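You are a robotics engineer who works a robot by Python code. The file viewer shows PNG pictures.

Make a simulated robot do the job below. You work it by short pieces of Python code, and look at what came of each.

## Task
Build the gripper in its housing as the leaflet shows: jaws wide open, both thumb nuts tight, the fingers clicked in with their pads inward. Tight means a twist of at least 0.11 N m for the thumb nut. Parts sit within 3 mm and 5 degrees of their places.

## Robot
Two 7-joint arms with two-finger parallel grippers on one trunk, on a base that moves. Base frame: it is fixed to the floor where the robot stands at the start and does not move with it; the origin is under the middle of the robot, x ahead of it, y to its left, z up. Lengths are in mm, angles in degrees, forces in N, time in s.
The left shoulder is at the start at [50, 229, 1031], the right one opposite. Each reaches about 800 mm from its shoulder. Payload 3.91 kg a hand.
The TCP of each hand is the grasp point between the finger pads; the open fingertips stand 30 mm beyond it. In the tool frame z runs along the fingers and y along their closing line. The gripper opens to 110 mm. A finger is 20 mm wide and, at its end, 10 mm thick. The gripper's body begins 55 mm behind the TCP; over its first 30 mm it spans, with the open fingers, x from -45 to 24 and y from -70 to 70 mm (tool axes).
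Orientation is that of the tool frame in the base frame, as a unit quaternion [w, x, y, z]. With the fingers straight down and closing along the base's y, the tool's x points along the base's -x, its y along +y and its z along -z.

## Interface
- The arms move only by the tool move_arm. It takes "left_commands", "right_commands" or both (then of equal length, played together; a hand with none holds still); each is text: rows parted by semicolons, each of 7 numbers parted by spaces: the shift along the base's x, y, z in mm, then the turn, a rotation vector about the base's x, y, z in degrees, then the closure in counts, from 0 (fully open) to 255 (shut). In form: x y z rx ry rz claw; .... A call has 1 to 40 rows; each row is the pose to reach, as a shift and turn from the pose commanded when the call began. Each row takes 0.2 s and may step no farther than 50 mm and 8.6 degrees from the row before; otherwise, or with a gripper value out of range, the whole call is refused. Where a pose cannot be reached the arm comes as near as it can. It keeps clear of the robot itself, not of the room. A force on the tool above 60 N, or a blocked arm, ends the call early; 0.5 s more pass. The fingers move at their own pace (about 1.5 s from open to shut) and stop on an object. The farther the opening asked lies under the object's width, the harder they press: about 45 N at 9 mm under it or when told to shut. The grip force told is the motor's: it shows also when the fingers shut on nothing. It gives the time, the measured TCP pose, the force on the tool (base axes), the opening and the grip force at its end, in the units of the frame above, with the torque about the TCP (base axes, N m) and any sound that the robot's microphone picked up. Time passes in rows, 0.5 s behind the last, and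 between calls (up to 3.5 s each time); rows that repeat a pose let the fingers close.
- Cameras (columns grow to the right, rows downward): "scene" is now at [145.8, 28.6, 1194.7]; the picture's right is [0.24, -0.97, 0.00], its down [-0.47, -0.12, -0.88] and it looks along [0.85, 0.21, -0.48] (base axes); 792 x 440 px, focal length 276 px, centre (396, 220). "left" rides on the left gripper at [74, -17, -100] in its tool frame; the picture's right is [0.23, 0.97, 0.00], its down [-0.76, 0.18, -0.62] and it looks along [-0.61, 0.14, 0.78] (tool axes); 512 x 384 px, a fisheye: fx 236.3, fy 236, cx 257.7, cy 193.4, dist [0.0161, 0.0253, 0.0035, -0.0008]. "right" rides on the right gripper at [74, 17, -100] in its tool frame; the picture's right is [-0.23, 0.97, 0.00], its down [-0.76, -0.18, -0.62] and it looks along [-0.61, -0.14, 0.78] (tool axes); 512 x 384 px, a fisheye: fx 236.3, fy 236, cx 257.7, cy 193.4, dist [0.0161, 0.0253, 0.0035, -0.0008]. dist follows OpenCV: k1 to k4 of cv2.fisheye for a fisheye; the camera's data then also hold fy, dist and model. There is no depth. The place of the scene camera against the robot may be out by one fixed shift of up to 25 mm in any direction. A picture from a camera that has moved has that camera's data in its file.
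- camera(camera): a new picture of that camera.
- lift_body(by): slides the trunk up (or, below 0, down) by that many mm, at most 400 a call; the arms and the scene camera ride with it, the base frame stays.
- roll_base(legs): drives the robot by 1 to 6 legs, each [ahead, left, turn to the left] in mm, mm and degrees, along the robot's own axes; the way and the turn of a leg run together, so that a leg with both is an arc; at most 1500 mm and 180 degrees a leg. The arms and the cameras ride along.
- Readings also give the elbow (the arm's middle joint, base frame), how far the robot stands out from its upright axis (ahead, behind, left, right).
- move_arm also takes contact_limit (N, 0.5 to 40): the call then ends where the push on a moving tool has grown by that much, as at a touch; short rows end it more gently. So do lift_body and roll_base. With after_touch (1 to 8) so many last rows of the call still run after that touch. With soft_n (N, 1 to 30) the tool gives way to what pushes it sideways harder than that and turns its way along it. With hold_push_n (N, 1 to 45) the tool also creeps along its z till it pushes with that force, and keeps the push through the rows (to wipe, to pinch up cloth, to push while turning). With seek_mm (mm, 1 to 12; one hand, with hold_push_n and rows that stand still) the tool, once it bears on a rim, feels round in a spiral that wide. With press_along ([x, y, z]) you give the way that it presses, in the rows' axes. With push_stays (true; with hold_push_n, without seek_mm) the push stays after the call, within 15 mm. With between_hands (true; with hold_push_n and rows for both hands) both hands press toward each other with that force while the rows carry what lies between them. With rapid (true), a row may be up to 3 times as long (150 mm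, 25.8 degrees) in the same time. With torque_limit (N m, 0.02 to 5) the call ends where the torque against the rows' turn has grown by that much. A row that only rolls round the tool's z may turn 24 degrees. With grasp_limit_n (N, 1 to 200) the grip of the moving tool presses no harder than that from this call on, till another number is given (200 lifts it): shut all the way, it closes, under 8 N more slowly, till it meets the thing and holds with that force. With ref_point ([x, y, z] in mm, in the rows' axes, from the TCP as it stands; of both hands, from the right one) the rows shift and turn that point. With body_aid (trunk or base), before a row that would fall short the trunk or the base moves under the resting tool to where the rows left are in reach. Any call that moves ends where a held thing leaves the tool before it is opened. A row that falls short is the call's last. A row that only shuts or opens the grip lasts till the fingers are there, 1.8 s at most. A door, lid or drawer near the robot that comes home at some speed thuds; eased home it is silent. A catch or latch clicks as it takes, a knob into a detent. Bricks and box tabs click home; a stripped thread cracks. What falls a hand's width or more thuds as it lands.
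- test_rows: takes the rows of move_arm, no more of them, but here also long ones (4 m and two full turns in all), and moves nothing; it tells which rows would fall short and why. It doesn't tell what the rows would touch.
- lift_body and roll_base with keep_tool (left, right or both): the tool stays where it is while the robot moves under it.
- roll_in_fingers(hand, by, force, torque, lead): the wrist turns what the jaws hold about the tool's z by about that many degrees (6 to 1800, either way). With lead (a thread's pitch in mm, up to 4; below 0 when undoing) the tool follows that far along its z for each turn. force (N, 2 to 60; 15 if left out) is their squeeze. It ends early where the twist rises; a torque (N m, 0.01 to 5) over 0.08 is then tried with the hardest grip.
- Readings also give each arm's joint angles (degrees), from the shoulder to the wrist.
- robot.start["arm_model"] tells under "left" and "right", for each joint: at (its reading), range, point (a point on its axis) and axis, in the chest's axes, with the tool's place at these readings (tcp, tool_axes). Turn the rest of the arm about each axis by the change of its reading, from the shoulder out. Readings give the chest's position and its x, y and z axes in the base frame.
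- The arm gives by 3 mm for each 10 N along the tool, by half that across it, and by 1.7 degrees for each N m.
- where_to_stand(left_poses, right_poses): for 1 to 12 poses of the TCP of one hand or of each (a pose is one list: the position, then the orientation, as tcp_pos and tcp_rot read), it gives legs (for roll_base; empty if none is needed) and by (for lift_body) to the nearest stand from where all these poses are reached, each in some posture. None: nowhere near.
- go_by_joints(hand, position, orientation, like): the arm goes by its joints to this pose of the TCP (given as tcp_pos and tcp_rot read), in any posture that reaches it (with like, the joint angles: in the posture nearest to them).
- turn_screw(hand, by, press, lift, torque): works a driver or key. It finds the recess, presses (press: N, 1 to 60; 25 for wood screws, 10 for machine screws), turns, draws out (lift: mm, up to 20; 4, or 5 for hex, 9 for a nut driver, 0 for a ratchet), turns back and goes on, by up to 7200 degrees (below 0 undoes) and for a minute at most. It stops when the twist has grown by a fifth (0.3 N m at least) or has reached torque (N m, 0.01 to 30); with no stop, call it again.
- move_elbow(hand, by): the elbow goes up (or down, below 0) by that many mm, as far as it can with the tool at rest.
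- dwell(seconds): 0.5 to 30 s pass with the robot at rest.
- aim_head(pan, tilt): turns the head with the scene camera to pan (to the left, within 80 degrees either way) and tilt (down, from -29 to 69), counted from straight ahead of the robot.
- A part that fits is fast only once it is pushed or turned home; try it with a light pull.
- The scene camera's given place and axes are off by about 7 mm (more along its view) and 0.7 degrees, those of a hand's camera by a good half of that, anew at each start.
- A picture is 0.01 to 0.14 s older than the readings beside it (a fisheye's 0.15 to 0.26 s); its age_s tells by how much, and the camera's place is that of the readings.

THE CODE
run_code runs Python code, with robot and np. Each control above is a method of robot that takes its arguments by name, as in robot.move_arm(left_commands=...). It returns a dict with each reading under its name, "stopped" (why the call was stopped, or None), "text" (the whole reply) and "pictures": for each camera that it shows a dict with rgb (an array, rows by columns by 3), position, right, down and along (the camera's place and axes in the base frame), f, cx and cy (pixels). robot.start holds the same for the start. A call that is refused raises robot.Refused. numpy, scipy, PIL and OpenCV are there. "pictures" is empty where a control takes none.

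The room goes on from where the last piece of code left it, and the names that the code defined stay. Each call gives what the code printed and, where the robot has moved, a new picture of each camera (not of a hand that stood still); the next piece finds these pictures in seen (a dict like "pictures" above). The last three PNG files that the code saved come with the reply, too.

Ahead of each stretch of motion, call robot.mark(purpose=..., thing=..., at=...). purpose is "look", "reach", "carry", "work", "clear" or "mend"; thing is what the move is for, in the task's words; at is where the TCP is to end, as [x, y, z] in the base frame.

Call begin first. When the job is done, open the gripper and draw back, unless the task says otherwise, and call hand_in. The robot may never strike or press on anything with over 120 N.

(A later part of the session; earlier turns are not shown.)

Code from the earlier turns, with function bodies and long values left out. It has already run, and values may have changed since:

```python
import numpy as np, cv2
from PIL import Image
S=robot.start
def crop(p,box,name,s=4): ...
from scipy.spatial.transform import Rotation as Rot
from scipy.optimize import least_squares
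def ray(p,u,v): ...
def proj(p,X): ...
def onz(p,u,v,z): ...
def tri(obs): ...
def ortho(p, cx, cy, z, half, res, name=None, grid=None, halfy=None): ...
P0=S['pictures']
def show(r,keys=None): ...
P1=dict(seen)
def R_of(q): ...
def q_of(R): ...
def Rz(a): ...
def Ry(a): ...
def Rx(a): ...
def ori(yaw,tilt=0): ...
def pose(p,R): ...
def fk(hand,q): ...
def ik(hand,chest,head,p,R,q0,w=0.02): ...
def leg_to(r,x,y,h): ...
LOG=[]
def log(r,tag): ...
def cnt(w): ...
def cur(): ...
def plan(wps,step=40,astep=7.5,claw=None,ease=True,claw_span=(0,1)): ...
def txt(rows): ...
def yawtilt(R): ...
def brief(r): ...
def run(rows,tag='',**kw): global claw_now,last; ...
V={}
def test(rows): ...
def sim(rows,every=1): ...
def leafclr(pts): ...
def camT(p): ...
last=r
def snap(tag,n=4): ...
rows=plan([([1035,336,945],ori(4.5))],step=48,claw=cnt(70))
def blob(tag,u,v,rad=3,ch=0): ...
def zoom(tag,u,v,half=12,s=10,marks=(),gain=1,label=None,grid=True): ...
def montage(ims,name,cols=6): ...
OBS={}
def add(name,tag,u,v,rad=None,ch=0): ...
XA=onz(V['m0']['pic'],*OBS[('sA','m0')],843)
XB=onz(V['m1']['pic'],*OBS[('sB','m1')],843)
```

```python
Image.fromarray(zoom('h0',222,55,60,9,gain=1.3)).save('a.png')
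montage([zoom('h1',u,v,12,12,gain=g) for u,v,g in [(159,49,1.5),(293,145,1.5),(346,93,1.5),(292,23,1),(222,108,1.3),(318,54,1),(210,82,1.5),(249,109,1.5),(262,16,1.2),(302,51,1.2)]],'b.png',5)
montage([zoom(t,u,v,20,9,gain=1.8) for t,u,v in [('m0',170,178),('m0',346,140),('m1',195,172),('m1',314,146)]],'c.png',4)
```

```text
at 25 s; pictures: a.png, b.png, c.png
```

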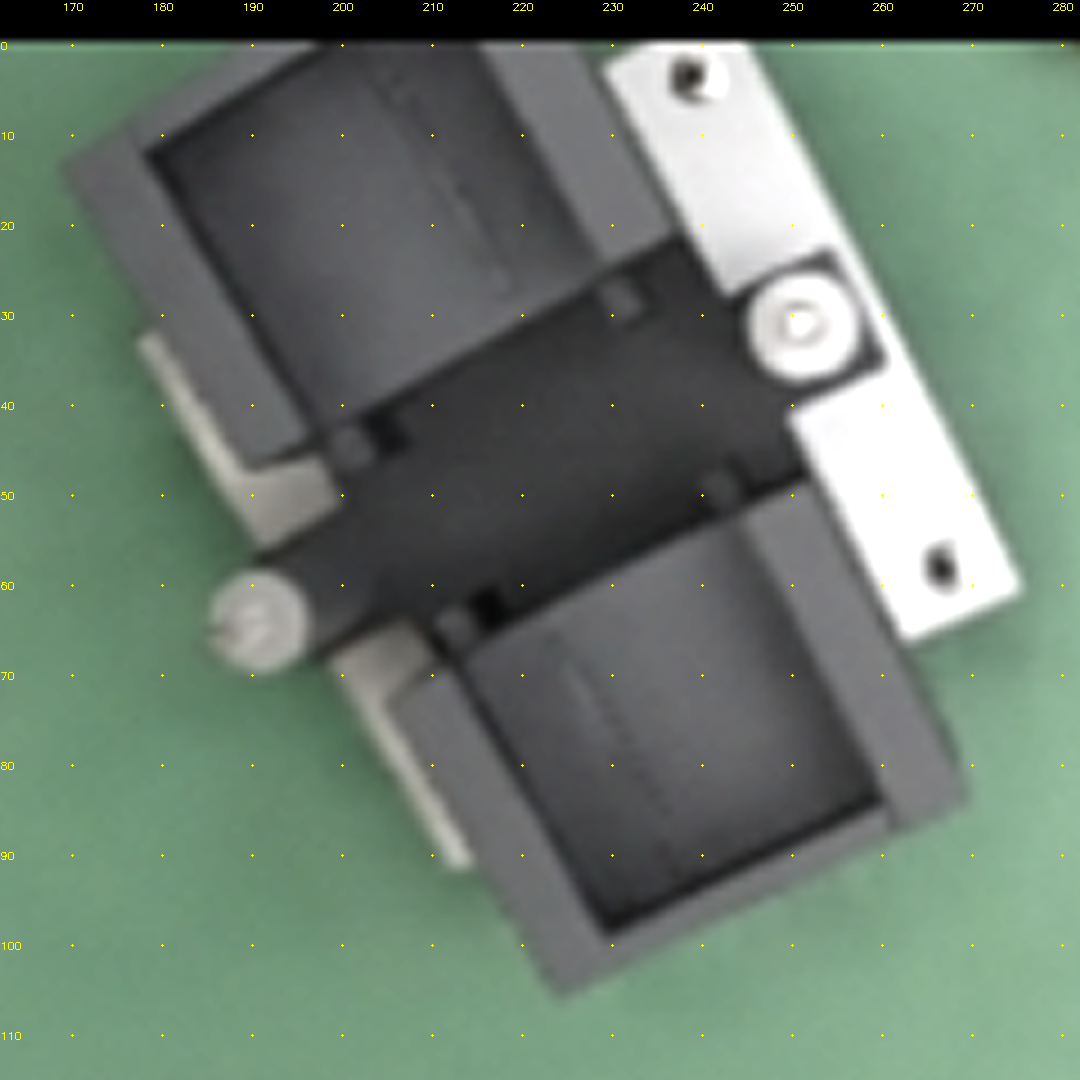

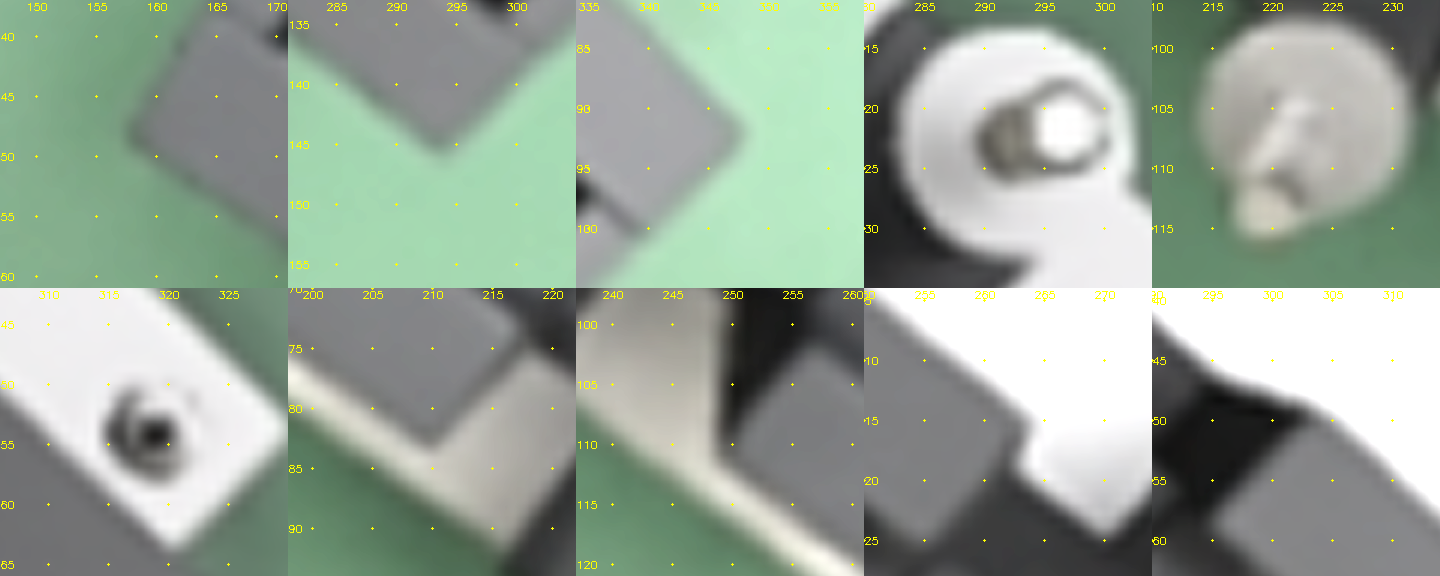

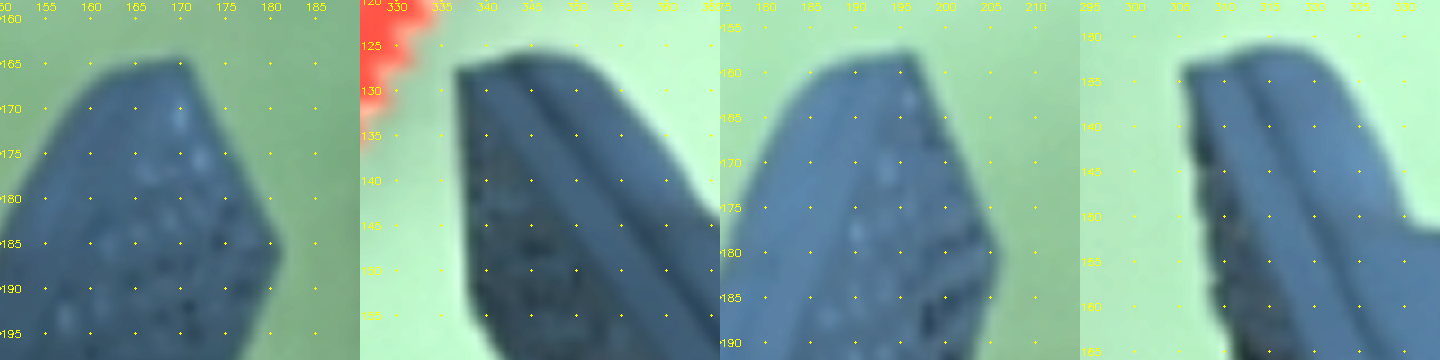

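```python
for n,a,b in [('cPM',(168.5,13),(157.5,49)),('cPP',(224,106),(293.5,146)),('cMP',(270,84),(348,92.5)),('iPM',(190,47.2),(210,83.7)),('iPP',(204.8,73.5),(248.8,110.8)),('iMM',(237.3,21),(262.8,15.3)),('iMP',(251.5,48.5),(302.5,49.8)),('postN',(251.2,31),(292.6,23)),('postF',(190.8,64.1),(222.6,106)),('scrMP',(266.6,58),(318.8,54.2))]:
    add(n,'h0',*a);add(n,'h1',*b)
for k in [('mo1','h0'),('mo3','h0')]: OBS.pop(k,None)
FING=[(110.2,1,-1,170.7,164.3),(110.2,-1,-1,181.5,186),(110.2,1,1,336.5,127.6),(110.2,-1,1,338.3,154),(70,1,-1,196.6,157.5),(70,-1,-1,206.3,180.5),(70,1,1,305.2,133)]
Rm0=Rot.from_rotvec([-27.41,-34.53,98.70],degrees=True); tm0=np.array([74,17,-100.5])
CAL=np.zeros(6)
def campic(pos,rot,cal=None,rgb=None):
    cal=CAL if cal is None else cal
    Rc=(rot*Rot.from_rotvec(cal[3:6],degrees=True)*Rm0).as_matrix()
    p=dict(P0['right']); p.update(position=pos+rot.apply(tm0+cal[:3]),right=Rc[:,0],down=Rc[:,1],along=Rc[:,2],rgb=rgb); return p
def C(tag,adj=True):
    e=V[tag]; d=e.get('d',np.zeros(6)) if adj else np.zeros(6)
    return campic(e['pos']+d[:3],Rot.from_rotvec(d[3:],degrees=True)*e['rot'],rgb=e['pic']['rgb'])
def bundle(usef=True,sp=.2,sr=.07,verbose=True,far=1.5):
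    names=sorted({n for n,t in OBS if sum(1 for m,_ in OBS if m==n)>1}); tags=sorted({t for n,t in OBS if n in names})
    X0=np.array([tri([(C(t),*OBS[(m,t)]) for m,t in OBS if m==n])[0] for n in names])
    byt={t:[(names.index(n),OBS[(n,tt)]) for n,tt in OBS if tt==t and n in names] for t in tags}
    def f(x,det=False):
        cal=x[:6]; fp=x[6:9]; D=x[9:9+6*len(tags)].reshape(-1,6); X=x[9+6*len(tags):].reshape(-1,3); res=[];out={}
        for i,t in enumerate(tags):
            e=V[t]; p=campic(e['pos']+D[i,:3],Rot.from_rotvec(D[i,3:],degrees=True)*e['rot'],cal)
            rr=proj(p,X[[a for a,b in byt[t]]])-np.array([b for a,b in byt[t]]); res.append(rr.ravel()/.25); out[t]=rr
            res.append(D[i,:3]/(far if t.startswith('far') else sp)); res.append(D[i,3:]/sr)
        p=campic(np.zeros(3),Rot.identity(),cal); F=np.array(FING)
        rr=proj(p,np.c_[F[:,1]*(10+fp[0]),F[:,2]*(F[:,0]/2+fp[1]),np.full(len(F),30+fp[2])])-F[:,3:]; out['fing']=rr
        res.append(rr.ravel()/(.4 if usef else 1e3)); res.append(fp/np.array([1,1,1])); res.append(cal[:3]/3); res.append(cal[3:]/.4)
        return out if det else np.concatenate(res)
    s=least_squares(f,np.r_[CAL,np.zeros(3+6*len(tags)),X0.ravel()],loss='soft_l1',f_scale=2)
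    x=s.x; cov=np.linalg.inv(s.jac.T@s.jac); sd=np.sqrt(np.diag(cov))
    print('cost',round(s.cost,1),'cal',x[:6],'sd',sd[:6],'fp',x[6:9])
    D=x[9:9+6*len(tags)].reshape(-1,6); X=x[9+6*len(tags):].reshape(-1,3)
    if verbose:
        o=f(x,True)
        for i,t in enumerate(tags): print(t,'rms %.2f'%np.sqrt((o[t]**2).mean()),D[i])
        print('fing',o['fing'].ravel())
        for n,p,s_ in zip(names,X,sd[9+6*len(tags):].reshape(-1,3)): print(n,p,s_)
    return x[:6],dict(zip(tags,D)),dict(zip(names,X))
bundle(False,verbose=False)
cal,DD,PT=bundle(True)
```

```text
cost 33.6 cal [ 0.71 -0.95  0.73 -0.47  0.22  0.55] sd [1.12 1.22 3.03 0.12 0.12 0.12] fp [0. 0. 0.]
cost 43.7 cal [-0.76  3.41 -2.39 -0.24  0.16  0.45] sd [0.7  0.32 1.33 0.1  0.11 0.08] fp [-0.37  0.76  0.38]
far0 rms 0.04 [ 0.7  -0.18  0.17  0.   -0.01 -0.01]
far1 rms 0.05 [-1.53  0.36 -0.78  0.01  0.04  0.  ]
far2 rms 0.15 [-1.34 -2.5  -0.59 -0.05  0.03 -0.01]
h0 rms 0.24 [ 0.4   0.24  0.08  0.06 -0.19  0.04]
h1 rms 0.14 [-0.83 -0.15 -0.17  0.03  0.13  0.01]
m0 rms 0.16 [ 0.2  -0.09  0.02  0.04 -0.09 -0.04]
m1 rms 0.12 [-0.07  0.05  0.09 -0.05  0.06  0.01]
fing [-0.3  -0.18 -0.   -0.01  0.05  0.15  0.01  0.07  0.04 -0.22  0.41 -0.11  0.18  0.34]
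cMP [660.02 445.27 903.36] [0.59 0.92 2.53]
cPM [718.67 274.51 878.04] [ 2.53  3.42 10.75]
cPP [732.77 435.51 903.22] [0.95 0.86 2.7 ]
gear [557.15 342.22 829.61] [1.03 0.85 2.99]
iMM [647.42 346.9  896.77] [0.52 0.46 3.71]
iMP [653.8  389.75 900.31] [0.55 0.63 3.12]
iPM [715.56 339.5  919.16] [2.46 0.79 9.35]
iPP [725.35 380.48 902.48] [1.26 0.58 4.21]
mo1 [1016.66  318.4   850.73] [0.79 0.36 1.88]
mo2 [1014.26  349.68  850.4 ] [0.79 0.32 1.87]
mo3 [1045.6   352.1   850.77] [1.02 0.35 2.09]
mo4 [1047.63  320.96  851.29] [0.98 0.38 2.01]
nut1 [900.94 101.96 831.35] [0.61 0.71 1.59]
postF [731.73 357.71 906.79] [1.68 0.38 5.21]
postN [640.45 369.62 906.46] [0.54 0.49 3.  ]
sA [855.06 475.04 842.34] [0.83 0.6  1.92]
sB [1030.1   115.51  839.34] [0.79 0.87 1.68]
scrMP [644.75 417.31 845.2 ] [0.61 0.83 3.54]
at 25 s; pictures: none, as the robot has not moved
```

```python
bak={t:(e['pos'],e['rot']) for t,e in V.items()}
for t,e in V.items():
    c,Rc=camT(e['pic']); rot=Rc*Rm0.inv(); pos=c-rot.apply(tm0)
    print(t,pos-e['pos'],(rot*e['rot'].inv()).as_rotvec(degrees=True)); e['pos'],e['rot']=pos,rot
bundle(False,verbose=False); bundle(True,verbose=False)
for t,e in V.items(): e['pos']=bak[t][0]
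print('tcp pos, cam rot')
bundle(False,verbose=False); bundle(True,verbose=False)
print('loose')
bundle(False,sp=.7,sr=.1,verbose=False); cal,DD,PT=bundle(True,sp=.7,sr=.1)
```

```text
far2 [-0.22  0.2   0.11] [-0.08  0.05 -0.04]
h0 [2.78 0.66 2.15] [-0.02 -0.02 -0.03]
h1 [-0.67 -0.44  0.67] [0.02 0.   0.05]
far1 [ 0.26 -0.17  1.57] [-0.08 -0.03  0.06]
far0 [ 0.6  -0.96  1.91] [-0.05 -0.11  0.02]
m0 [ 1.66 -0.55  2.13] [ 0.07 -0.01  0.05]
m1 [-0.01 -1.27  2.92] [-0.13  0.06  0.02]
cost 24.4 cal [-1.72  1.81  0.1  -0.28  0.37  0.71] sd [1.03 1.2  3.   0.12 0.11 0.12] fp [-0. -0.  0.]
cost 27.6 cal [-1.56  3.68 -2.   -0.18  0.31  0.6 ] sd [0.65 0.29 1.3  0.09 0.1  0.08] fp [-0.45  0.53  0.23]
tcp pos, cam rot
cost 29.9 cal [ 1.3  -1.15  0.76 -0.48  0.19  0.55] sd [1.09 1.22 3.03 0.12 0.12 0.12] fp [0. 0. 0.]
cost 41.6 cal [-0.52  3.54 -2.64 -0.21  0.14  0.46] sd [0.7  0.32 1.34 0.1  0.11 0.08] fp [-0.34  0.87  0.4 ]
loose
cost 19.2 cal [-0.52  0.22  0.15 -0.4   0.29  0.54] sd [1.39 1.55 3.   0.14 0.13 0.15] fp [-0.  0.  0.]
cost 23.5 cal [-1.21  3.29 -2.33 -0.28  0.27  0.46] sd [0.73 0.39 1.38 0.12 0.12 0.1 ] fp [-0.41  0.64  0.26]
far0 rms 0.03 [ 0.49 -0.19  0.06 -0.   -0.01 -0.02]
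far1 rms 0.03 [-1.06  0.35 -0.34  0.02  0.05  0.01]
far2 rms 0.11 [-0.35 -0.96 -0.55 -0.05  0.03  0.03]
h0 rms 0.19 [ 1.06  1.08  0.74  0.   -0.05  0.06]
h1 rms 0.11 [-1.07 -0.34 -0.57  0.03 -0.   -0.01]
m0 rms 0.08 [ 0.58 -0.5   0.05  0.03 -0.07 -0.08]
m1 rms 0.08 [-0.36  0.11  0.01 -0.02  0.05  0.03]
fing [-0.36 -0.15 -0.08  0.03  0.03  0.1   0.    0.01  0.05 -0.21  0.4  -0.1   0.09  0.32]
cMP [660.06 446.27 900.32] [0.79 1.08 2.93]
cPM [718.37 274.97 879.22] [ 2.68  3.56 11.22]
cPP [733.75 436.55 899.81] [1.14 1.02 3.09]
gear [557.09 342.05 829.25] [1.12 0.95 3.14]
iMM [647.35 346.79 894.26] [0.77 0.64 4.2 ]
iMP [653.77 390.05 897.58] [0.77 0.75 3.52]
iPM [717.66 338.93 910.94] [2.41 0.89 8.97]
iPP [726.63 380.97 897.67] [1.41 0.7  4.54]
mo1 [1016.18  318.38  851.17] [1.17 0.62 2.25]
mo2 [1013.79  349.56  850.77] [1.17 0.59 2.24]
mo3 [1044.92  351.97  851.29] [1.46 0.63 2.5 ]
mo4 [1047.15  320.94  851.41] [1.41 0.65 2.39]
nut1 [900.83 102.05 831.63] [0.9  1.02 1.83]
postF [733.48 357.77 901.06] [1.78 0.55 5.37]
postN [640.31 369.72 904.03] [0.79 0.64 3.43]
sA [855.55 475.38 841.07] [1.04 0.76 2.06]
sB [1029.86  115.67  839.36] [1.18 1.18 1.97]
scrMP [644.59 417.97 841.37] [0.85 1.01 4.19]
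at 25 s; pictures: none, as the robot has not moved
```

```python
tm0=np.array([74,17,-102.])
for t,e in V.items():
    c,Rc=camT(e['pic']); rot=Rc*Rm0.inv(); e['cpos']=c-rot.apply(tm0); e['tpos']=bak[t][0]; e['rot']=rot
for al in [0.5,.75,1,1.3]:
    for t,e in V.items(): e['pos']=e['tpos']+al*(e['cpos']-e['tpos'])
    print(al,end=' '); bundle(True,sp=.15,sr=.03,verbose=False,far=.5)
for t,e in V.items(): e['pos']=e['cpos']
cal,DD,PT=bundle(True,sp=.3,sr=.05,far=.7)
```

```text
0.5 cost 34.4 cal [-1.04  3.64 -1.26 -0.18  0.29  0.52] sd [0.54 0.21 1.21 0.06 0.07 0.06] fp [-0.38  0.79  0.22]
0.75 cost 31.3 cal [-1.39  3.64 -1.   -0.19  0.33  0.56] sd [0.53 0.21 1.2  0.06 0.06 0.06] fp [-0.42  0.66  0.15]
1 cost 38.2 cal [-1.62  3.68 -0.86 -0.19  0.37  0.6 ] sd [0.55 0.21 1.2  0.06 0.06 0.06] fp [-0.44  0.58  0.1 ]
1.3 cost 54.6 cal [-1.47  3.83 -1.12 -0.17  0.37  0.63] sd [0.58 0.23 1.22 0.06 0.07 0.06] fp [-0.42  0.69  0.13]
cost 26.8 cal [-1.44  3.64 -1.09 -0.2   0.36  0.57] sd [0.62 0.26 1.26 0.07 0.08 0.07] fp [-0.42  0.67  0.12]
far0 rms 0.03 [ 0.14 -0.05  0.03 -0.   -0.   -0.01]
far1 rms 0.10 [-0.17  0.41 -0.    0.02  0.01  0.02]
far2 rms 0.13 [ 0.28 -0.43  0.07 -0.03 -0.02  0.01]
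h0 rms 0.21 [-0.32  0.34  0.09  0.01  0.03  0.04]
h1 rms 0.11 [ 0.49 -0.13  0.17 -0.01 -0.05 -0.01]
m0 rms 0.12 [-0.12 -0.56 -0.06 -0.01 -0.   -0.07]
m1 rms 0.10 [-0.02  0.28 -0.22  0.03  0.    0.01]
fing [-0.33 -0.07 -0.04  0.07 -0.01  0.01  0.03 -0.09  0.02 -0.14  0.39 -0.07  0.04  0.27]
cMP [661.14 445.76 900.68] [0.53 0.85 2.47]
cPM [719.66 273.72 877.31] [ 2.45  3.35 10.45]
cPP [734.74 435.99 900.02] [0.93 0.87 2.77]
gear [558.12 341.64 827.87] [0.85 0.69 2.29]
iMM [648.31 346.52 895.92] [0.5  0.44 3.86]
iMP [654.77 389.56 898.7 ] [0.5  0.57 3.13]
iPM [718.22 338.61 912.31] [2.22 0.77 8.41]
iPP [727.51 380.48 898.03] [1.28 0.57 4.37]
mo1 [1016.6   317.27  851.99] [0.8 0.4 1.8]
mo2 [1014.32  348.49  851.41] [0.79 0.37 1.77]
mo3 [1045.7   350.86  851.59] [1.02 0.39 1.97]
mo4 [1047.82  319.71  851.85] [0.98 0.42 1.88]
nut1 [900.72 101.55 833.36] [0.58 0.65 1.48]
postF [734.32 357.29 901.44] [1.65 0.37 5.12]
postN [641.34 369.35 905.3 ] [0.51 0.44 3.07]
sA [856.42 474.47 841.51] [0.76 0.57 1.79]
sB [1029.58  114.94  841.  ] [0.79 0.84 1.59]
scrMP [645.65 417.41 841.81] [0.56 0.82 3.66]
at 25 s; pictures: none, as the robot has not moved
```

```python
AL=.6
for t,e in V.items(): e['pos']=e['tpos']+AL*(e['cpos']-e['tpos'])
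cal,DD,PT=bundle(True,sp=.6,sr=.05,far=.9,verbose=False); CAL=cal
for t in DD: V[t]['d']=DD[t]
print({k:v for k,v in PT.items() if k[:2]=='mo'})
def snap(tag,n=4):
    ps=[robot.camera(camera='right')['pictures']['right'] for i in range(n)]
    p=dict(ps[-1]); p['rgb']=np.mean([q['rgb'] for q in ps],0).round().astype(np.uint8)
    tp,tr=cur(); c,Rc=camT(p); rot=Rc*Rm0.inv(); cp=c-rot.apply(tm0)
    e=dict(tag=tag,pic=p,pos=tp+AL*(cp-tp),cpos=cp,tpos=tp,trot=tr,rot=rot,w=last['right_gripper_width'],q=last['right_joint angles'],chest=last['chest position'],cax=last['chest axes']); V[tag]=e
    C_=np.array(e['cax']).T; fkp=C_@fk('right',e['q'])[0]+np.array(e['chest']); e['fk']=fkp
    print('   snap',tag,'pos',e['pos'],'cam-tcp',cp-tp,'fk-tcp',fkp-tp,'ytr',yawtilt(rot)); return e
def plane(p,O,A,B,ra,rb,res,grid=None,gain=1,name=None):
    # image right = A, image up = B
    O,A,B=[np.array(x,float) for x in (O,A,B)]
    a=ra[0]+np.arange(int((ra[1]-ra[0])/res))*res; b=rb[1]-np.arange(int((rb[1]-rb[0])/res))*res
    Bv,Av=np.meshgrid(b,a,indexing='ij'); uv=proj(p,O+Av[...,None]*A+Bv[...,None]*B).astype(np.float32)
    im=cv2.remap(p['rgb'],uv[...,0],uv[...,1],cv2.INTER_CUBIC); im=np.clip(im.astype(float)*gain,0,255).astype(np.uint8).copy()
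    if grid:
        ga=np.arange(np.ceil(ra[0]/grid)*grid,ra[1],grid); gb=np.arange(np.ceil(rb[0]/grid)*grid,rb[1],grid)
        for x in ga:
            cv2.putText(im,'%g'%x,(int((x-ra[0])/res)-8,11),0,.38,(255,255,0),1)
            for y in gb: cv2.circle(im,(int(round((x-ra[0])/res)),int(round((rb[1]-y)/res))),1 if (x or y) else 2,(255,255,0),-1)
        for y in gb: cv2.putText(im,'%g'%y,(0,int((rb[1]-y)/res)+4),0,.38,(255,255,0),1)
    if name: Image.fromarray(im).save(name)
    return im
def CT(tag): return campic(np.zeros(3),Rot.identity(),rgb=V[tag]['pic']['rgb'])
plane(CT('m1'),[9.6,0,0],[0,1,0],[0,0,1],(-70,70),(-45,35),.15,5,1.6,'a.png')
HC=np.array([688,363.5,0]); HY=-7.4
def hax(): return Rz(HY).apply([1,0,0]),Rz(HY).apply([0,1,0])
def hview(tag,z,name=None,res=.15,ra=(-95,95),rb=(-65,65),grid=10,gain=1.4):
    eu,ev=hax(); return plane(C(tag),[HC[0],HC[1],z],-ev,eu,ra,rb,res,grid,gain,name)
hview('h1',899,'b.png'); hview('h0',899,'c.png');
```

```text
cost 21.1 cal [-1.34  3.47 -1.2  -0.25  0.35  0.52] sd [0.66 0.31 1.31 0.09 0.09 0.08] fp [-0.41  0.7   0.14]
{'mo1': array([1016.45,  317.66,  851.4 ]), 'mo2': array([1014.11,  348.9 ,  850.92]), 'mo3': array([1045.49,  351.3 ,  851.13]), 'mo4': array([1047.61,  320.16,  851.43])}
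at 25 s; pictures: a.png, b.png, c.png
```

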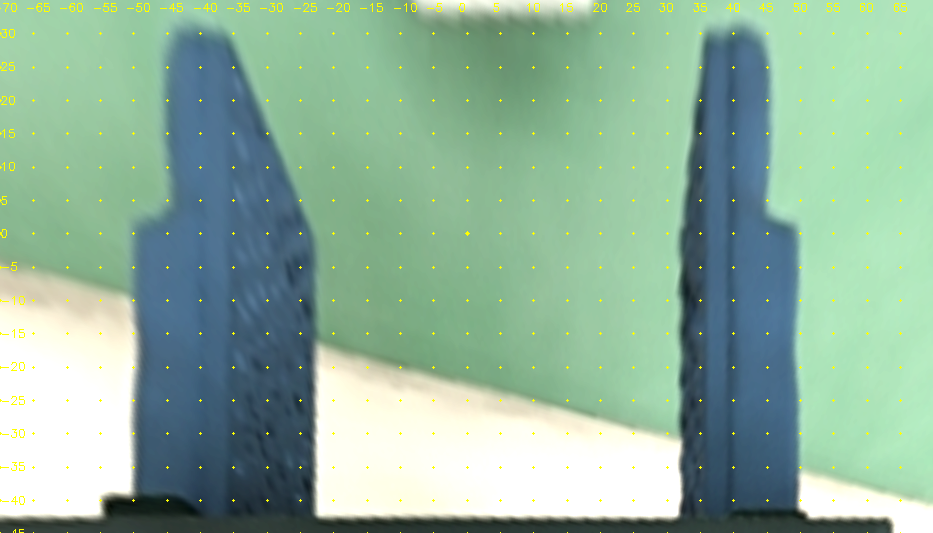

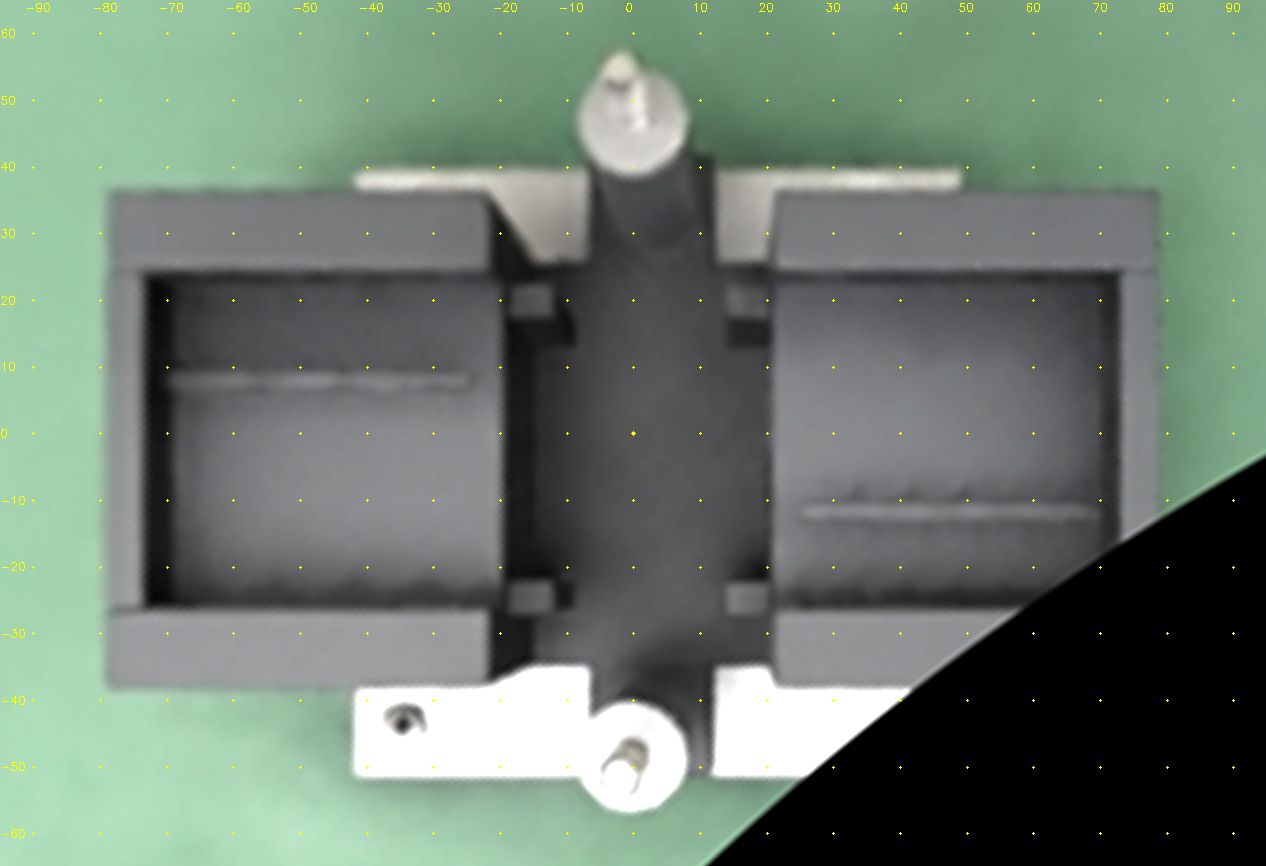

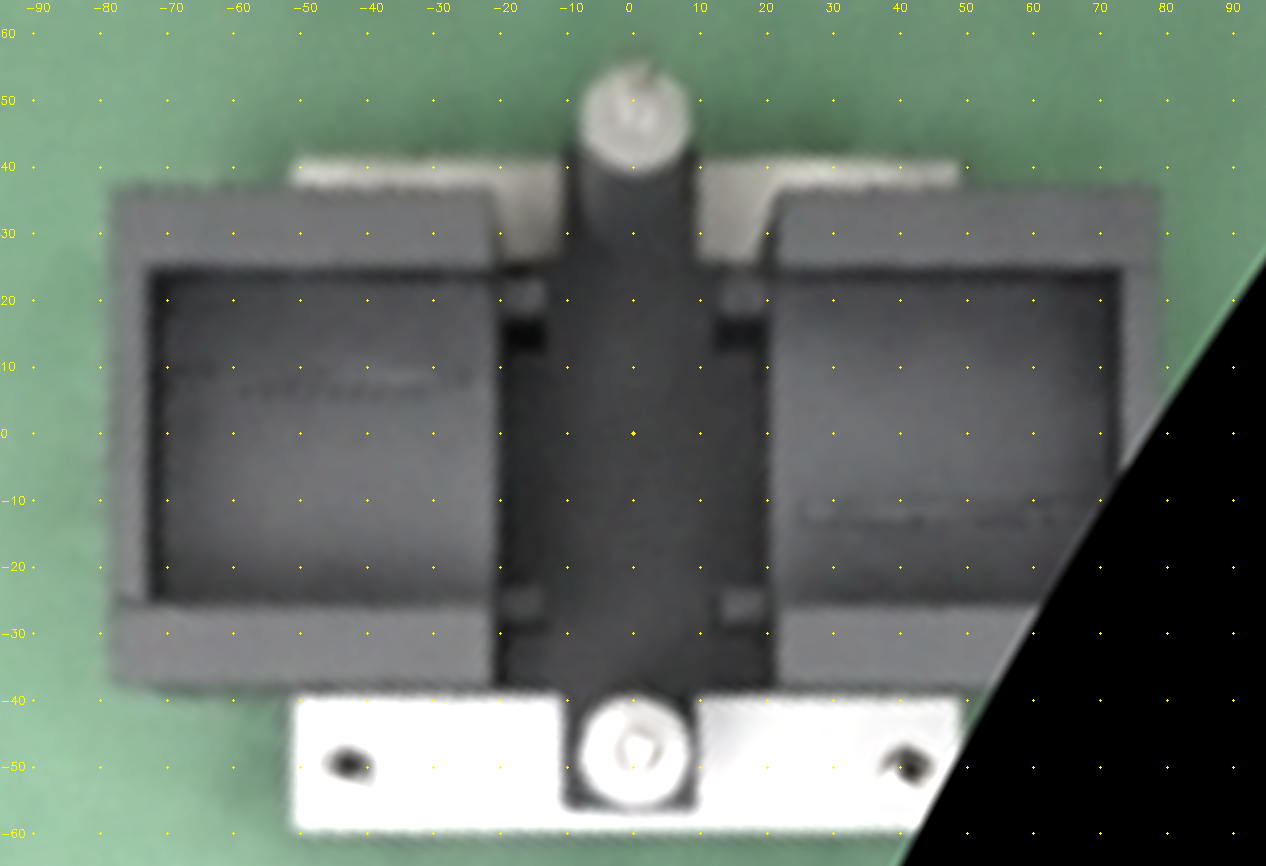

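```python
EST=None
_cur=cur
def cur():
    if EST is not None and EST[0] is last: return EST[1].copy(),EST[2]
    return _cur()
_snap=snap
def snap(tag,n=4):
    global EST
    EST=None; e=_snap(tag,n); EST=(last,e['pos'],e['rot']); return e
EST=(last,V['m1']['pos']+V['m1']['d'][:3],V['m1']['rot'])
rows=plan([([1030.9,334.5,865],ori(4.1))],step=25,claw=cnt(56))
r=run(rows); snap('m2')
def tview(tag,z,name=None,half=35,res=.08,grid=5,gain=1.2,c=(0,0)):
    # seen from above: up = -tool x, right = -tool y
    return plane(CT(tag),[0,0,z],[0,-1,0],[-1,0,0],(c[0]-half,c[0]+half),(c[1]-half,c[1]+half),res,grid,gain,name)
tview('m2',V['m2']['pos'][2]-851.2,'a.png');
```

```text
t 26.1 stop None | pos [1029.8, 335.0, 864.7] ytr [4.13 0.12 0.11] F [0.2, -0.2, 0.5] M [-0.01, -0.01, -0.02] w 56.1 g 0.2
   q [71.7, 71.6, -119.9, 46.9, -57.6, 52.8, -147.9] elbow [822.8, 201.7, 1226.3] chest [281.2, 229.0, 1272.6]
   >> right joints allow a turn about the tool's z of: [320.0, -20.0]
   snap m2 pos [1030.17  334.95  865.02] cam-tcp [ 0.62 -0.08  0.54] fk-tcp [-0.18  0.6   0.57] ytr [4.32 0.21 0.1 ]
at 26 s; pictures: scene, right, a.png
```

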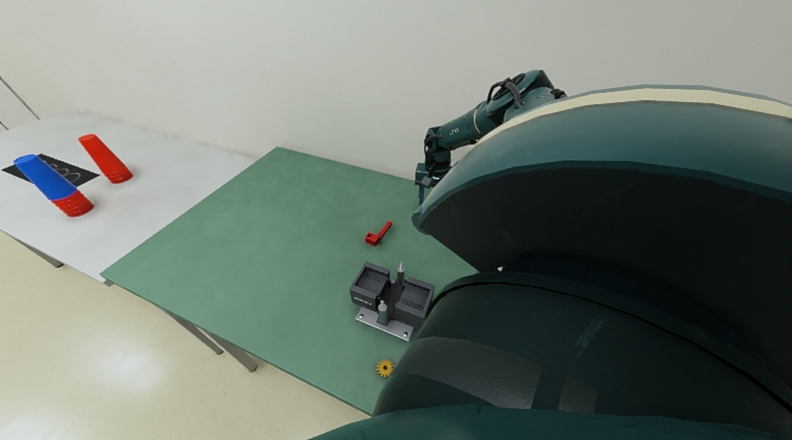

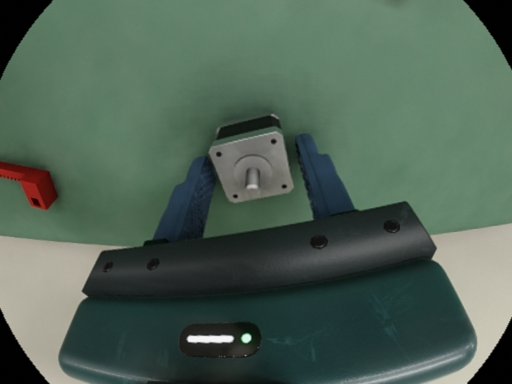

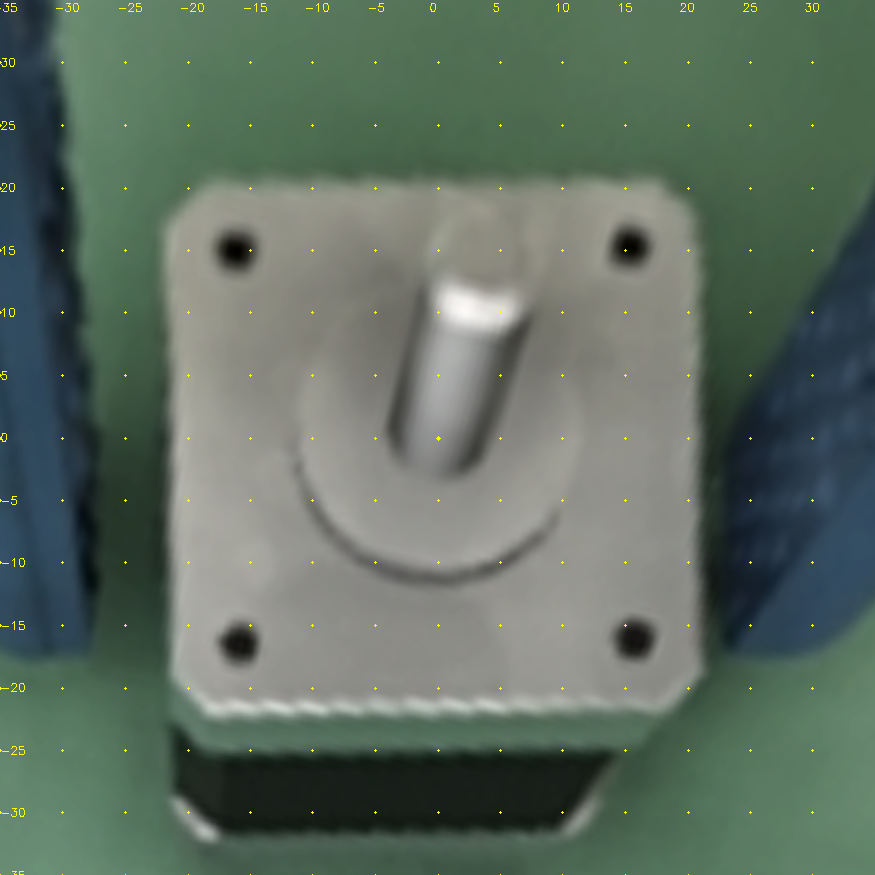

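```python
for n in ['mo1','mo2','mo3','mo4']: add(n,'m2',*proj(C('m2'),PT[n]),4.5)
add('sB','m2',*proj(C('m2'),PT['sB']),6)
def grip(c,n=1,**kw): return run(np.array([[0,0,0,0,0,0,c]]*n,float),**kw)
r=grip(255); snap('m3')
tview('m3',13.8,'a.png')
rows=plan([([1020,336,935],ori(8)),([860,352,1000],ori(48)),([715,362,1000],ori(80)),([687.6,363.5,985],ori(82.6))],step=45,astep=8)
test(rows); sim(rows)
```

```text
t 27.2 stop None | pos [1029.8, 335.2, 864.8] ytr [4.13 0.12 0.11] F [0.6, 0.1, 0.2] M [-0.01, -0.01, 0.0] w 41.7 g 44.8
   q [71.7, 71.7, -119.9, 46.9, -57.7, 52.8, -147.9] elbow [822.8, 201.7, 1226.3] chest [281.2, 229.1, 1272.6]
   >> right_mean force: [0.11, -0.15, -0.21] | right joints allow a turn about the tool's z of: [320.0, -20.0]
   snap m3 pos [1030.2   335.15  865.14] cam-tcp [ 0.66 -0.08  0.57] fk-tcp [ 0.41 -0.68  0.68] ytr [4.31 0.23 0.1 ]
every row is in reach
0 [1029.  335.  889.] [  77.   75. -120.   52.  -63.   55. -146.] err 0.0 elb [ 823.  188. 1241.] clr 171
1 [1021.  336.  932.] [  85.   81. -118.   61.  -74.   62. -142.] err 0.0 elb [ 821.  158. 1258.] clr 183
2 [1005.  337.  954.] [  89.   86. -115.   69.  -80.   66. -144.] err 0.0 elb [ 817.  135. 1263.] clr 186
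3 [978. 340. 972.] [  92.   90. -113.   79.  -86.   69. -145.] err 0.0 elb [ 812.  112. 1265.] clr 187
4 [943. 344. 986.] [  93.   94. -110.   89.  -90.   73. -145.] err 0.0 elb [ 805.   92. 1265.] clr 187
5 [905. 348. 995.] [  93.   97. -109.   99.  -93.   75. -146.] err 0.0 elb [ 799.   78. 1265.] clr 187
6 [ 868.  351. 1000.] [  93.   99. -108.  107.  -95.   76. -147.] err 0.0 elb [ 795.   69. 1265.] clr 184
7 [ 835.  354. 1000.] [  93.  100. -108.  114.  -97.   76. -148.] err 0.0 elb [ 794.   66. 1265.] clr 173
8 [ 800.  357. 1000.] [  92.  100. -109.  121.  -99.   76. -149.] err 0.0 elb [ 794.   65. 1265.] clr 163
9 [ 765.  359. 1000.] [  92.   99. -109.  127. -101.   76. -149.] err 0.0 elb [ 796.   69. 1265.] clr 155
10 [ 729.  361. 1000.] [  91.   97. -110.  133. -103.   76. -149.] err 0.0 elb [ 800.   79. 1265.] clr 150
11 [700. 363. 994.] [  90.   94. -112.  137. -106.   75. -146.] err 0.0 elb [ 805.   93. 1265.] clr 146
12 [688. 363. 985.] [  89.   92. -113.  138. -108.   74. -144.] err 0.0 elb [ 809.  103. 1265.] clr 142
at 27 s; pictures: scene, right, a.png
```

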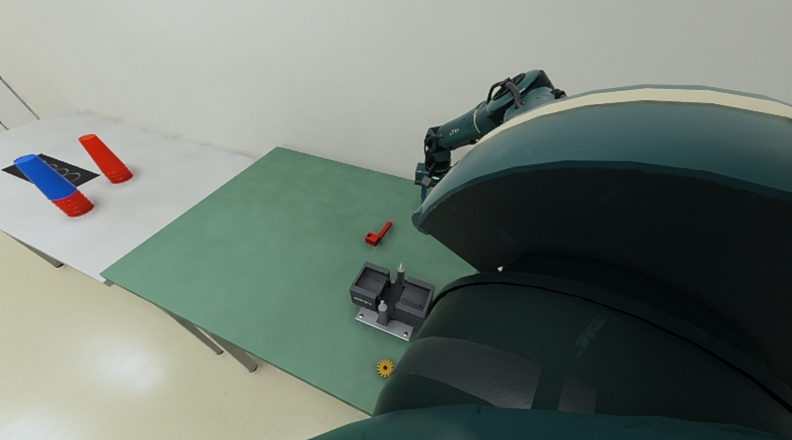

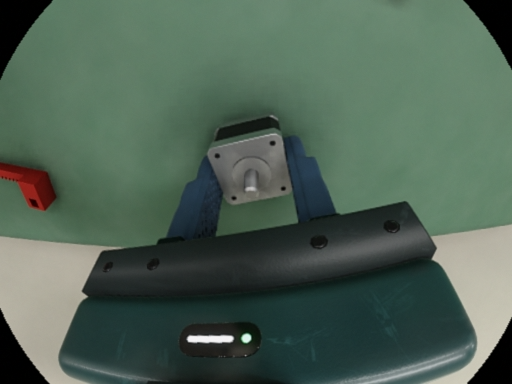

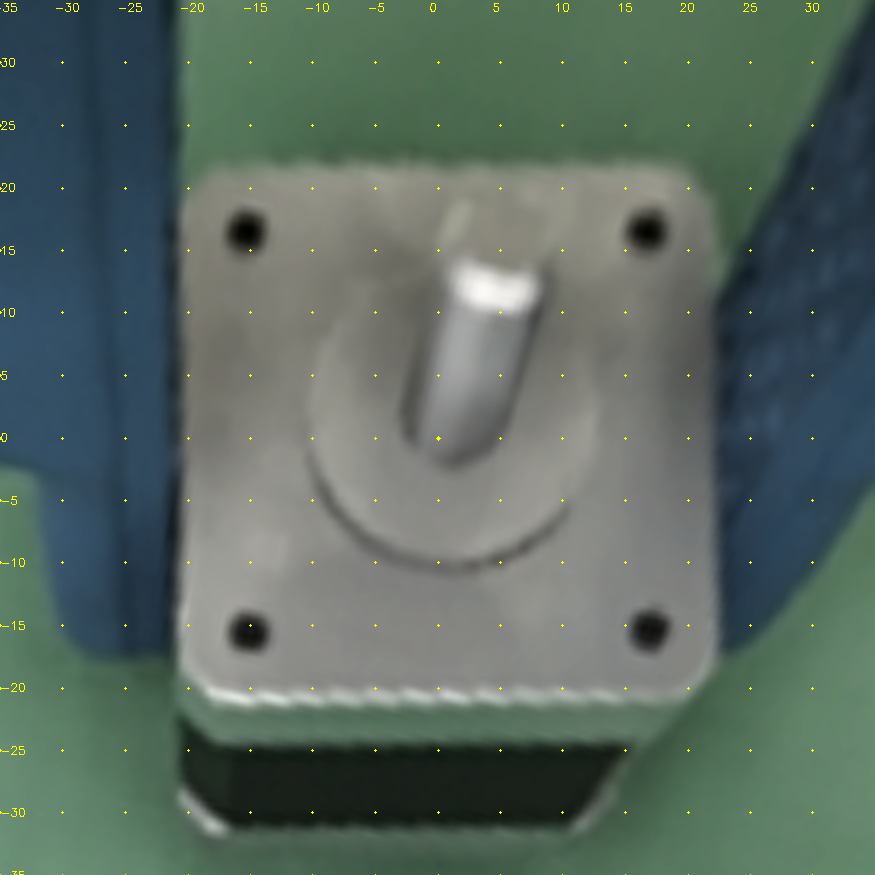

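```python
robot.mark(purpose='carry',thing='motor',at=[687.6,363.5,895])
rows=plan([([1020,336,935],ori(8)),([860,352,995],ori(48)),([715,362,992],ori(80)),([687.6,363.5,975],ori(82.6))],step=45,astep=8)
r=run(rows); snap('m4')
tview('m4',12,'a.png')
hview('m4',899,'b.png');
```

```text
t 30.3 stop None | pos [687.4, 363.7, 974.4] ytr [82.3  -0.16 -0.01] F [-0.3, 0.6, -2.7] M [0.06, 0.02, 0.04] w 41.7 g 44.6
   q [81.7, 91.0, -108.5, 136.6, -110.0, 72.0, -143.0] elbow [810.4, 106.3, 1261.7] chest [281.3, 229.1, 1272.6]
   >> right joints allow a turn about the tool's z of: [310.0, -20.0]
   snap m4 pos [688.53 363.46 973.86] cam-tcp [ 1.88 -0.4  -0.9 ] fk-tcp [ 1.03 -0.18 -0.12] ytr [82.36 -0.16 -0.02]
at 30 s; pictures: scene, right, a.png, b.png
```

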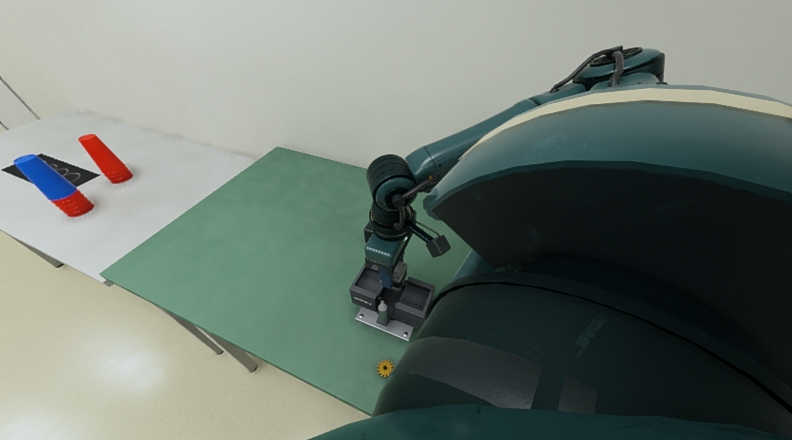

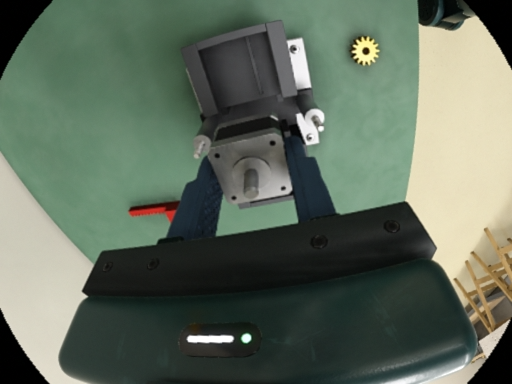

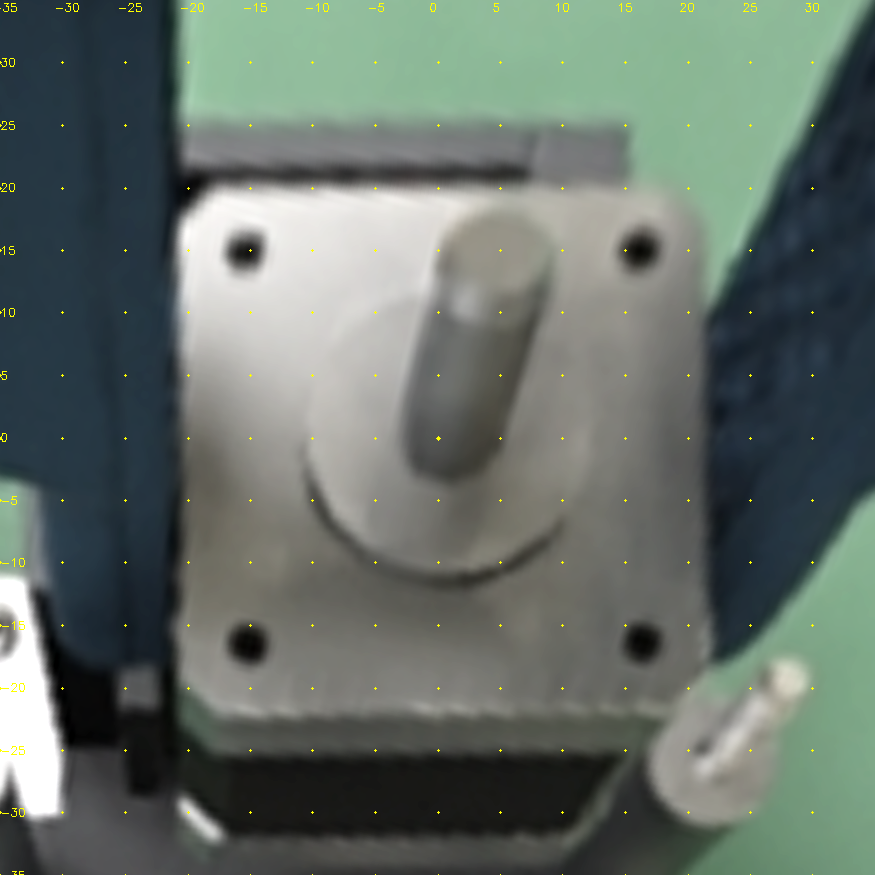

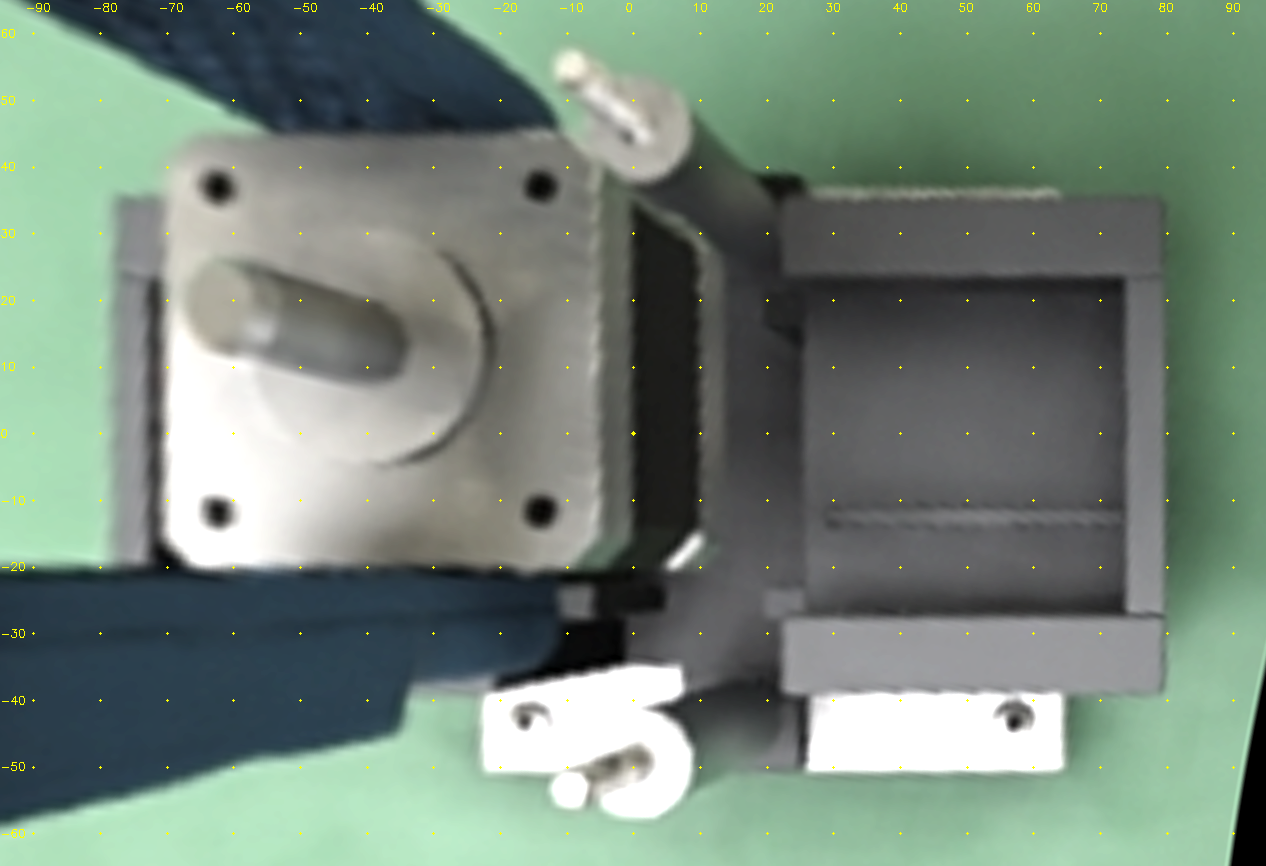

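```python
def addh(name,tag,z,px,py,res=.15,ra=(-95,95),rb=(-65,65)):
    eu,ev=hax(); X=np.array([HC[0],HC[1],z])-ev*(ra[0]+px*res)+eu*(rb[1]-py*res)
    OBS[(name,tag)]=tuple(proj(C(tag),X))
for tag,d in dict(m4=dict(cPM=(1165,197),cMM=(1164,692),iPM=(782,198),iMM=(783,692),cPP=(114,197),postF=(639,129),postN=(639,764),tipF=(572,69),tipN=(570,791),scrMP=(525,719),scrMM=(1014,719),ribMM=(765,590),ribMP=(594,587),flPM=(805,290)),
  h1=dict(cPM=(1160,190),cPP=(106,188),cMP=(105,688),iPP=(490,189),iPM=(777,190),iMP=(488,688),iMM=(776,687),postF=(633,121),postN=(630,757),tipF=(620,67),tipN=(621,777),scrMP=(402,722),ribMM=(726,581),ribMP=(555,581)),
  h0=dict(cPM=(1161,186),cPP=(108,187),cMP=(110,686),iPP=(493,187),iPM=(780,187),iMP=(494,686),iMM=(780,686),postF=(635,116),postN=(635,750),scrMP=(348,763),scrMM=(910,766))).items():
    for n,(px,py) in d.items(): addh(n,tag,899,px,py)
add('gear','m4',365,51,5)
cal,DD,PT=bundle(True,sp=.6,sr=.05,far=.9); CAL=cal
for t in DD: V[t]['d']=DD[t]
```

```text
cost 33.8 cal [-1.6   3.33 -0.97 -0.28  0.39  0.51] sd [0.55 0.26 1.21 0.07 0.08 0.07] fp [-0.43  0.59  0.12]
far0 rms 0.07 [ 0.39 -0.31 -0.12 -0.01 -0.01 -0.01]
far1 rms 0.05 [-0.38  0.24 -0.01  0.01  0.01  0.  ]
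far2 rms 0.16 [ 0.19 -0.29 -0.13 -0.02 -0.01  0.  ]
h0 rms 0.16 [-0.41  1.14  0.72  0.    0.01  0.01]
h1 rms 0.09 [-0.37 -0.46 -0.38  0.   -0.    0.03]
m0 rms 0.13 [-0.09 -0.59 -0.36  0.01 -0.01 -0.02]
m1 rms 0.23 [-0.41  0.4  -0.57  0.01  0.01  0.08]
m2 rms 0.19 [ 0.37 -0.36  0.56 -0.    0.01 -0.08]
m4 rms 0.09 [ 1.01  0.27  0.22  0.01 -0.   -0.01]
fing [-0.34 -0.1  -0.07  0.07  0.03  0.04  0.04 -0.07  0.08 -0.18  0.43 -0.08  0.06  0.28]
cMP [660.06 446.72 898.47] [0.54 0.91 2.36]
cPM [714.06 280.24 898.42] [0.64 0.57 2.13]
cPP [734.58 437.24 898.  ] [0.67 0.73 1.85]
gear [557.71 342.13 827.7 ] [0.59 0.53 1.66]
iMM [647.42 346.9  897.95] [0.52 0.44 1.93]
iMP [652.7  389.62 898.94] [0.53 0.61 2.86]
iPM [721.17 337.24 898.97] [0.63 0.4  1.94]
iPP [726.99 379.92 898.21] [1.13 0.57 3.8 ]
mo1 [1016.14  317.66  850.93] [0.86 0.46 1.8 ]
mo2 [1013.88  349.1   850.1 ] [0.87 0.4  1.83]
mo3 [1045.38  351.66  850.36] [1.1  0.42 1.91]
mo4 [1047.42  320.3   851.01] [1.06 0.47 1.84]
nut1 [900.76 101.44 831.85] [0.65 0.71 1.5 ]
postF [734.45 357.35 898.39] [0.68 0.43 1.91]
postN [639.79 369.86 898.17] [0.53 0.51 1.91]
ribMM [663.78 352.4  881.68] [0.52 0.48 2.16]
ribMP [667.59 379.7  882.95] [0.51 0.59 2.13]
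sA [855.69 474.97 840.51] [0.76 0.62 1.79]
sB [1030.94  114.17  838.2 ] [0.81 0.86 1.58]
scrMM [631.57 319.55 831.9 ] [0.6  0.48 2.75]
scrMP [644.58 419.52 832.28] [0.57 0.77 2.35]
tipF [734.48 357.51 920.15] [0.72 0.46 1.86]
tipN [640.02 369.44 921.52] [0.53 0.53 1.84]
at 30 s; pictures: none, as the robot has not moved
```

```python
HC=np.array([687.1,363.5,0]); HY=-7.46; HT=898.4
def H(u,v,z): 
    eu,ev=hax(); return HC+u*eu+v*ev+np.array([0,0,z])
def toH(X):
    eu,ev=hax(); d=np.array(X)-HC; return np.array([d@eu,d@ev,d[2]])
for n in PT:
    if n[:1] in 'ciptr' : print(n,toH(PT[n]))
def setest(tag):
    global EST
    e=V[tag]; EST=(last,e['pos']+e['d'][:3],e['rot'])
setest('m4')
Rh=ori(90+HY)
tgt=H(0,0,941)-Rh.apply([.6,-.45,0])
r=run(plan([(tgt,Rh)],step=18)); snap('m5')
hview('m5',HT,'b.png');
```

```text
cMP [-37.61  79.   898.47]
cPM [ 37.54 -79.06 898.42]
cPP [ 37.51  79.28 898.  ]
iMM [-37.19 -21.61 897.95]
iMP [-37.5   21.43 898.94]
iPM [ 37.2  -21.62 898.97]
iPP [ 37.42  21.46 898.21]
postF [ 47.75   0.05 898.39]
postN [-47.74   0.16 898.17]
ribMM [-21.68 -14.03 881.68]
ribMP [-21.45  13.53 882.95]
tipF [ 47.75   0.21 920.15]
tipN [-47.45  -0.23 921.52]
t 31.0 stop None | pos [686.3, 363.9, 940.6] ytr [82.87  0.31  0.18] F [0.3, -0.2, -2.1] M [0.02, 0.0, 0.0] w 41.7 g 44.3
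   q [77.4, 88.1, -111.4, 133.7, -115.3, 66.1, -141.2] elbow [816.1, 121.5, 1260.1] chest [281.4, 229.2, 1272.6]
   >> right joints allow a turn about the tool's z of: [310.0, -30.0]
   snap m5 pos [686.19 364.59 941.48] cam-tcp [-0.18  1.15  1.47] fk-tcp [0.71 0.07 0.81] ytr [82.64  0.27  0.27]
at 31 s; pictures: scene, right, b.png
```

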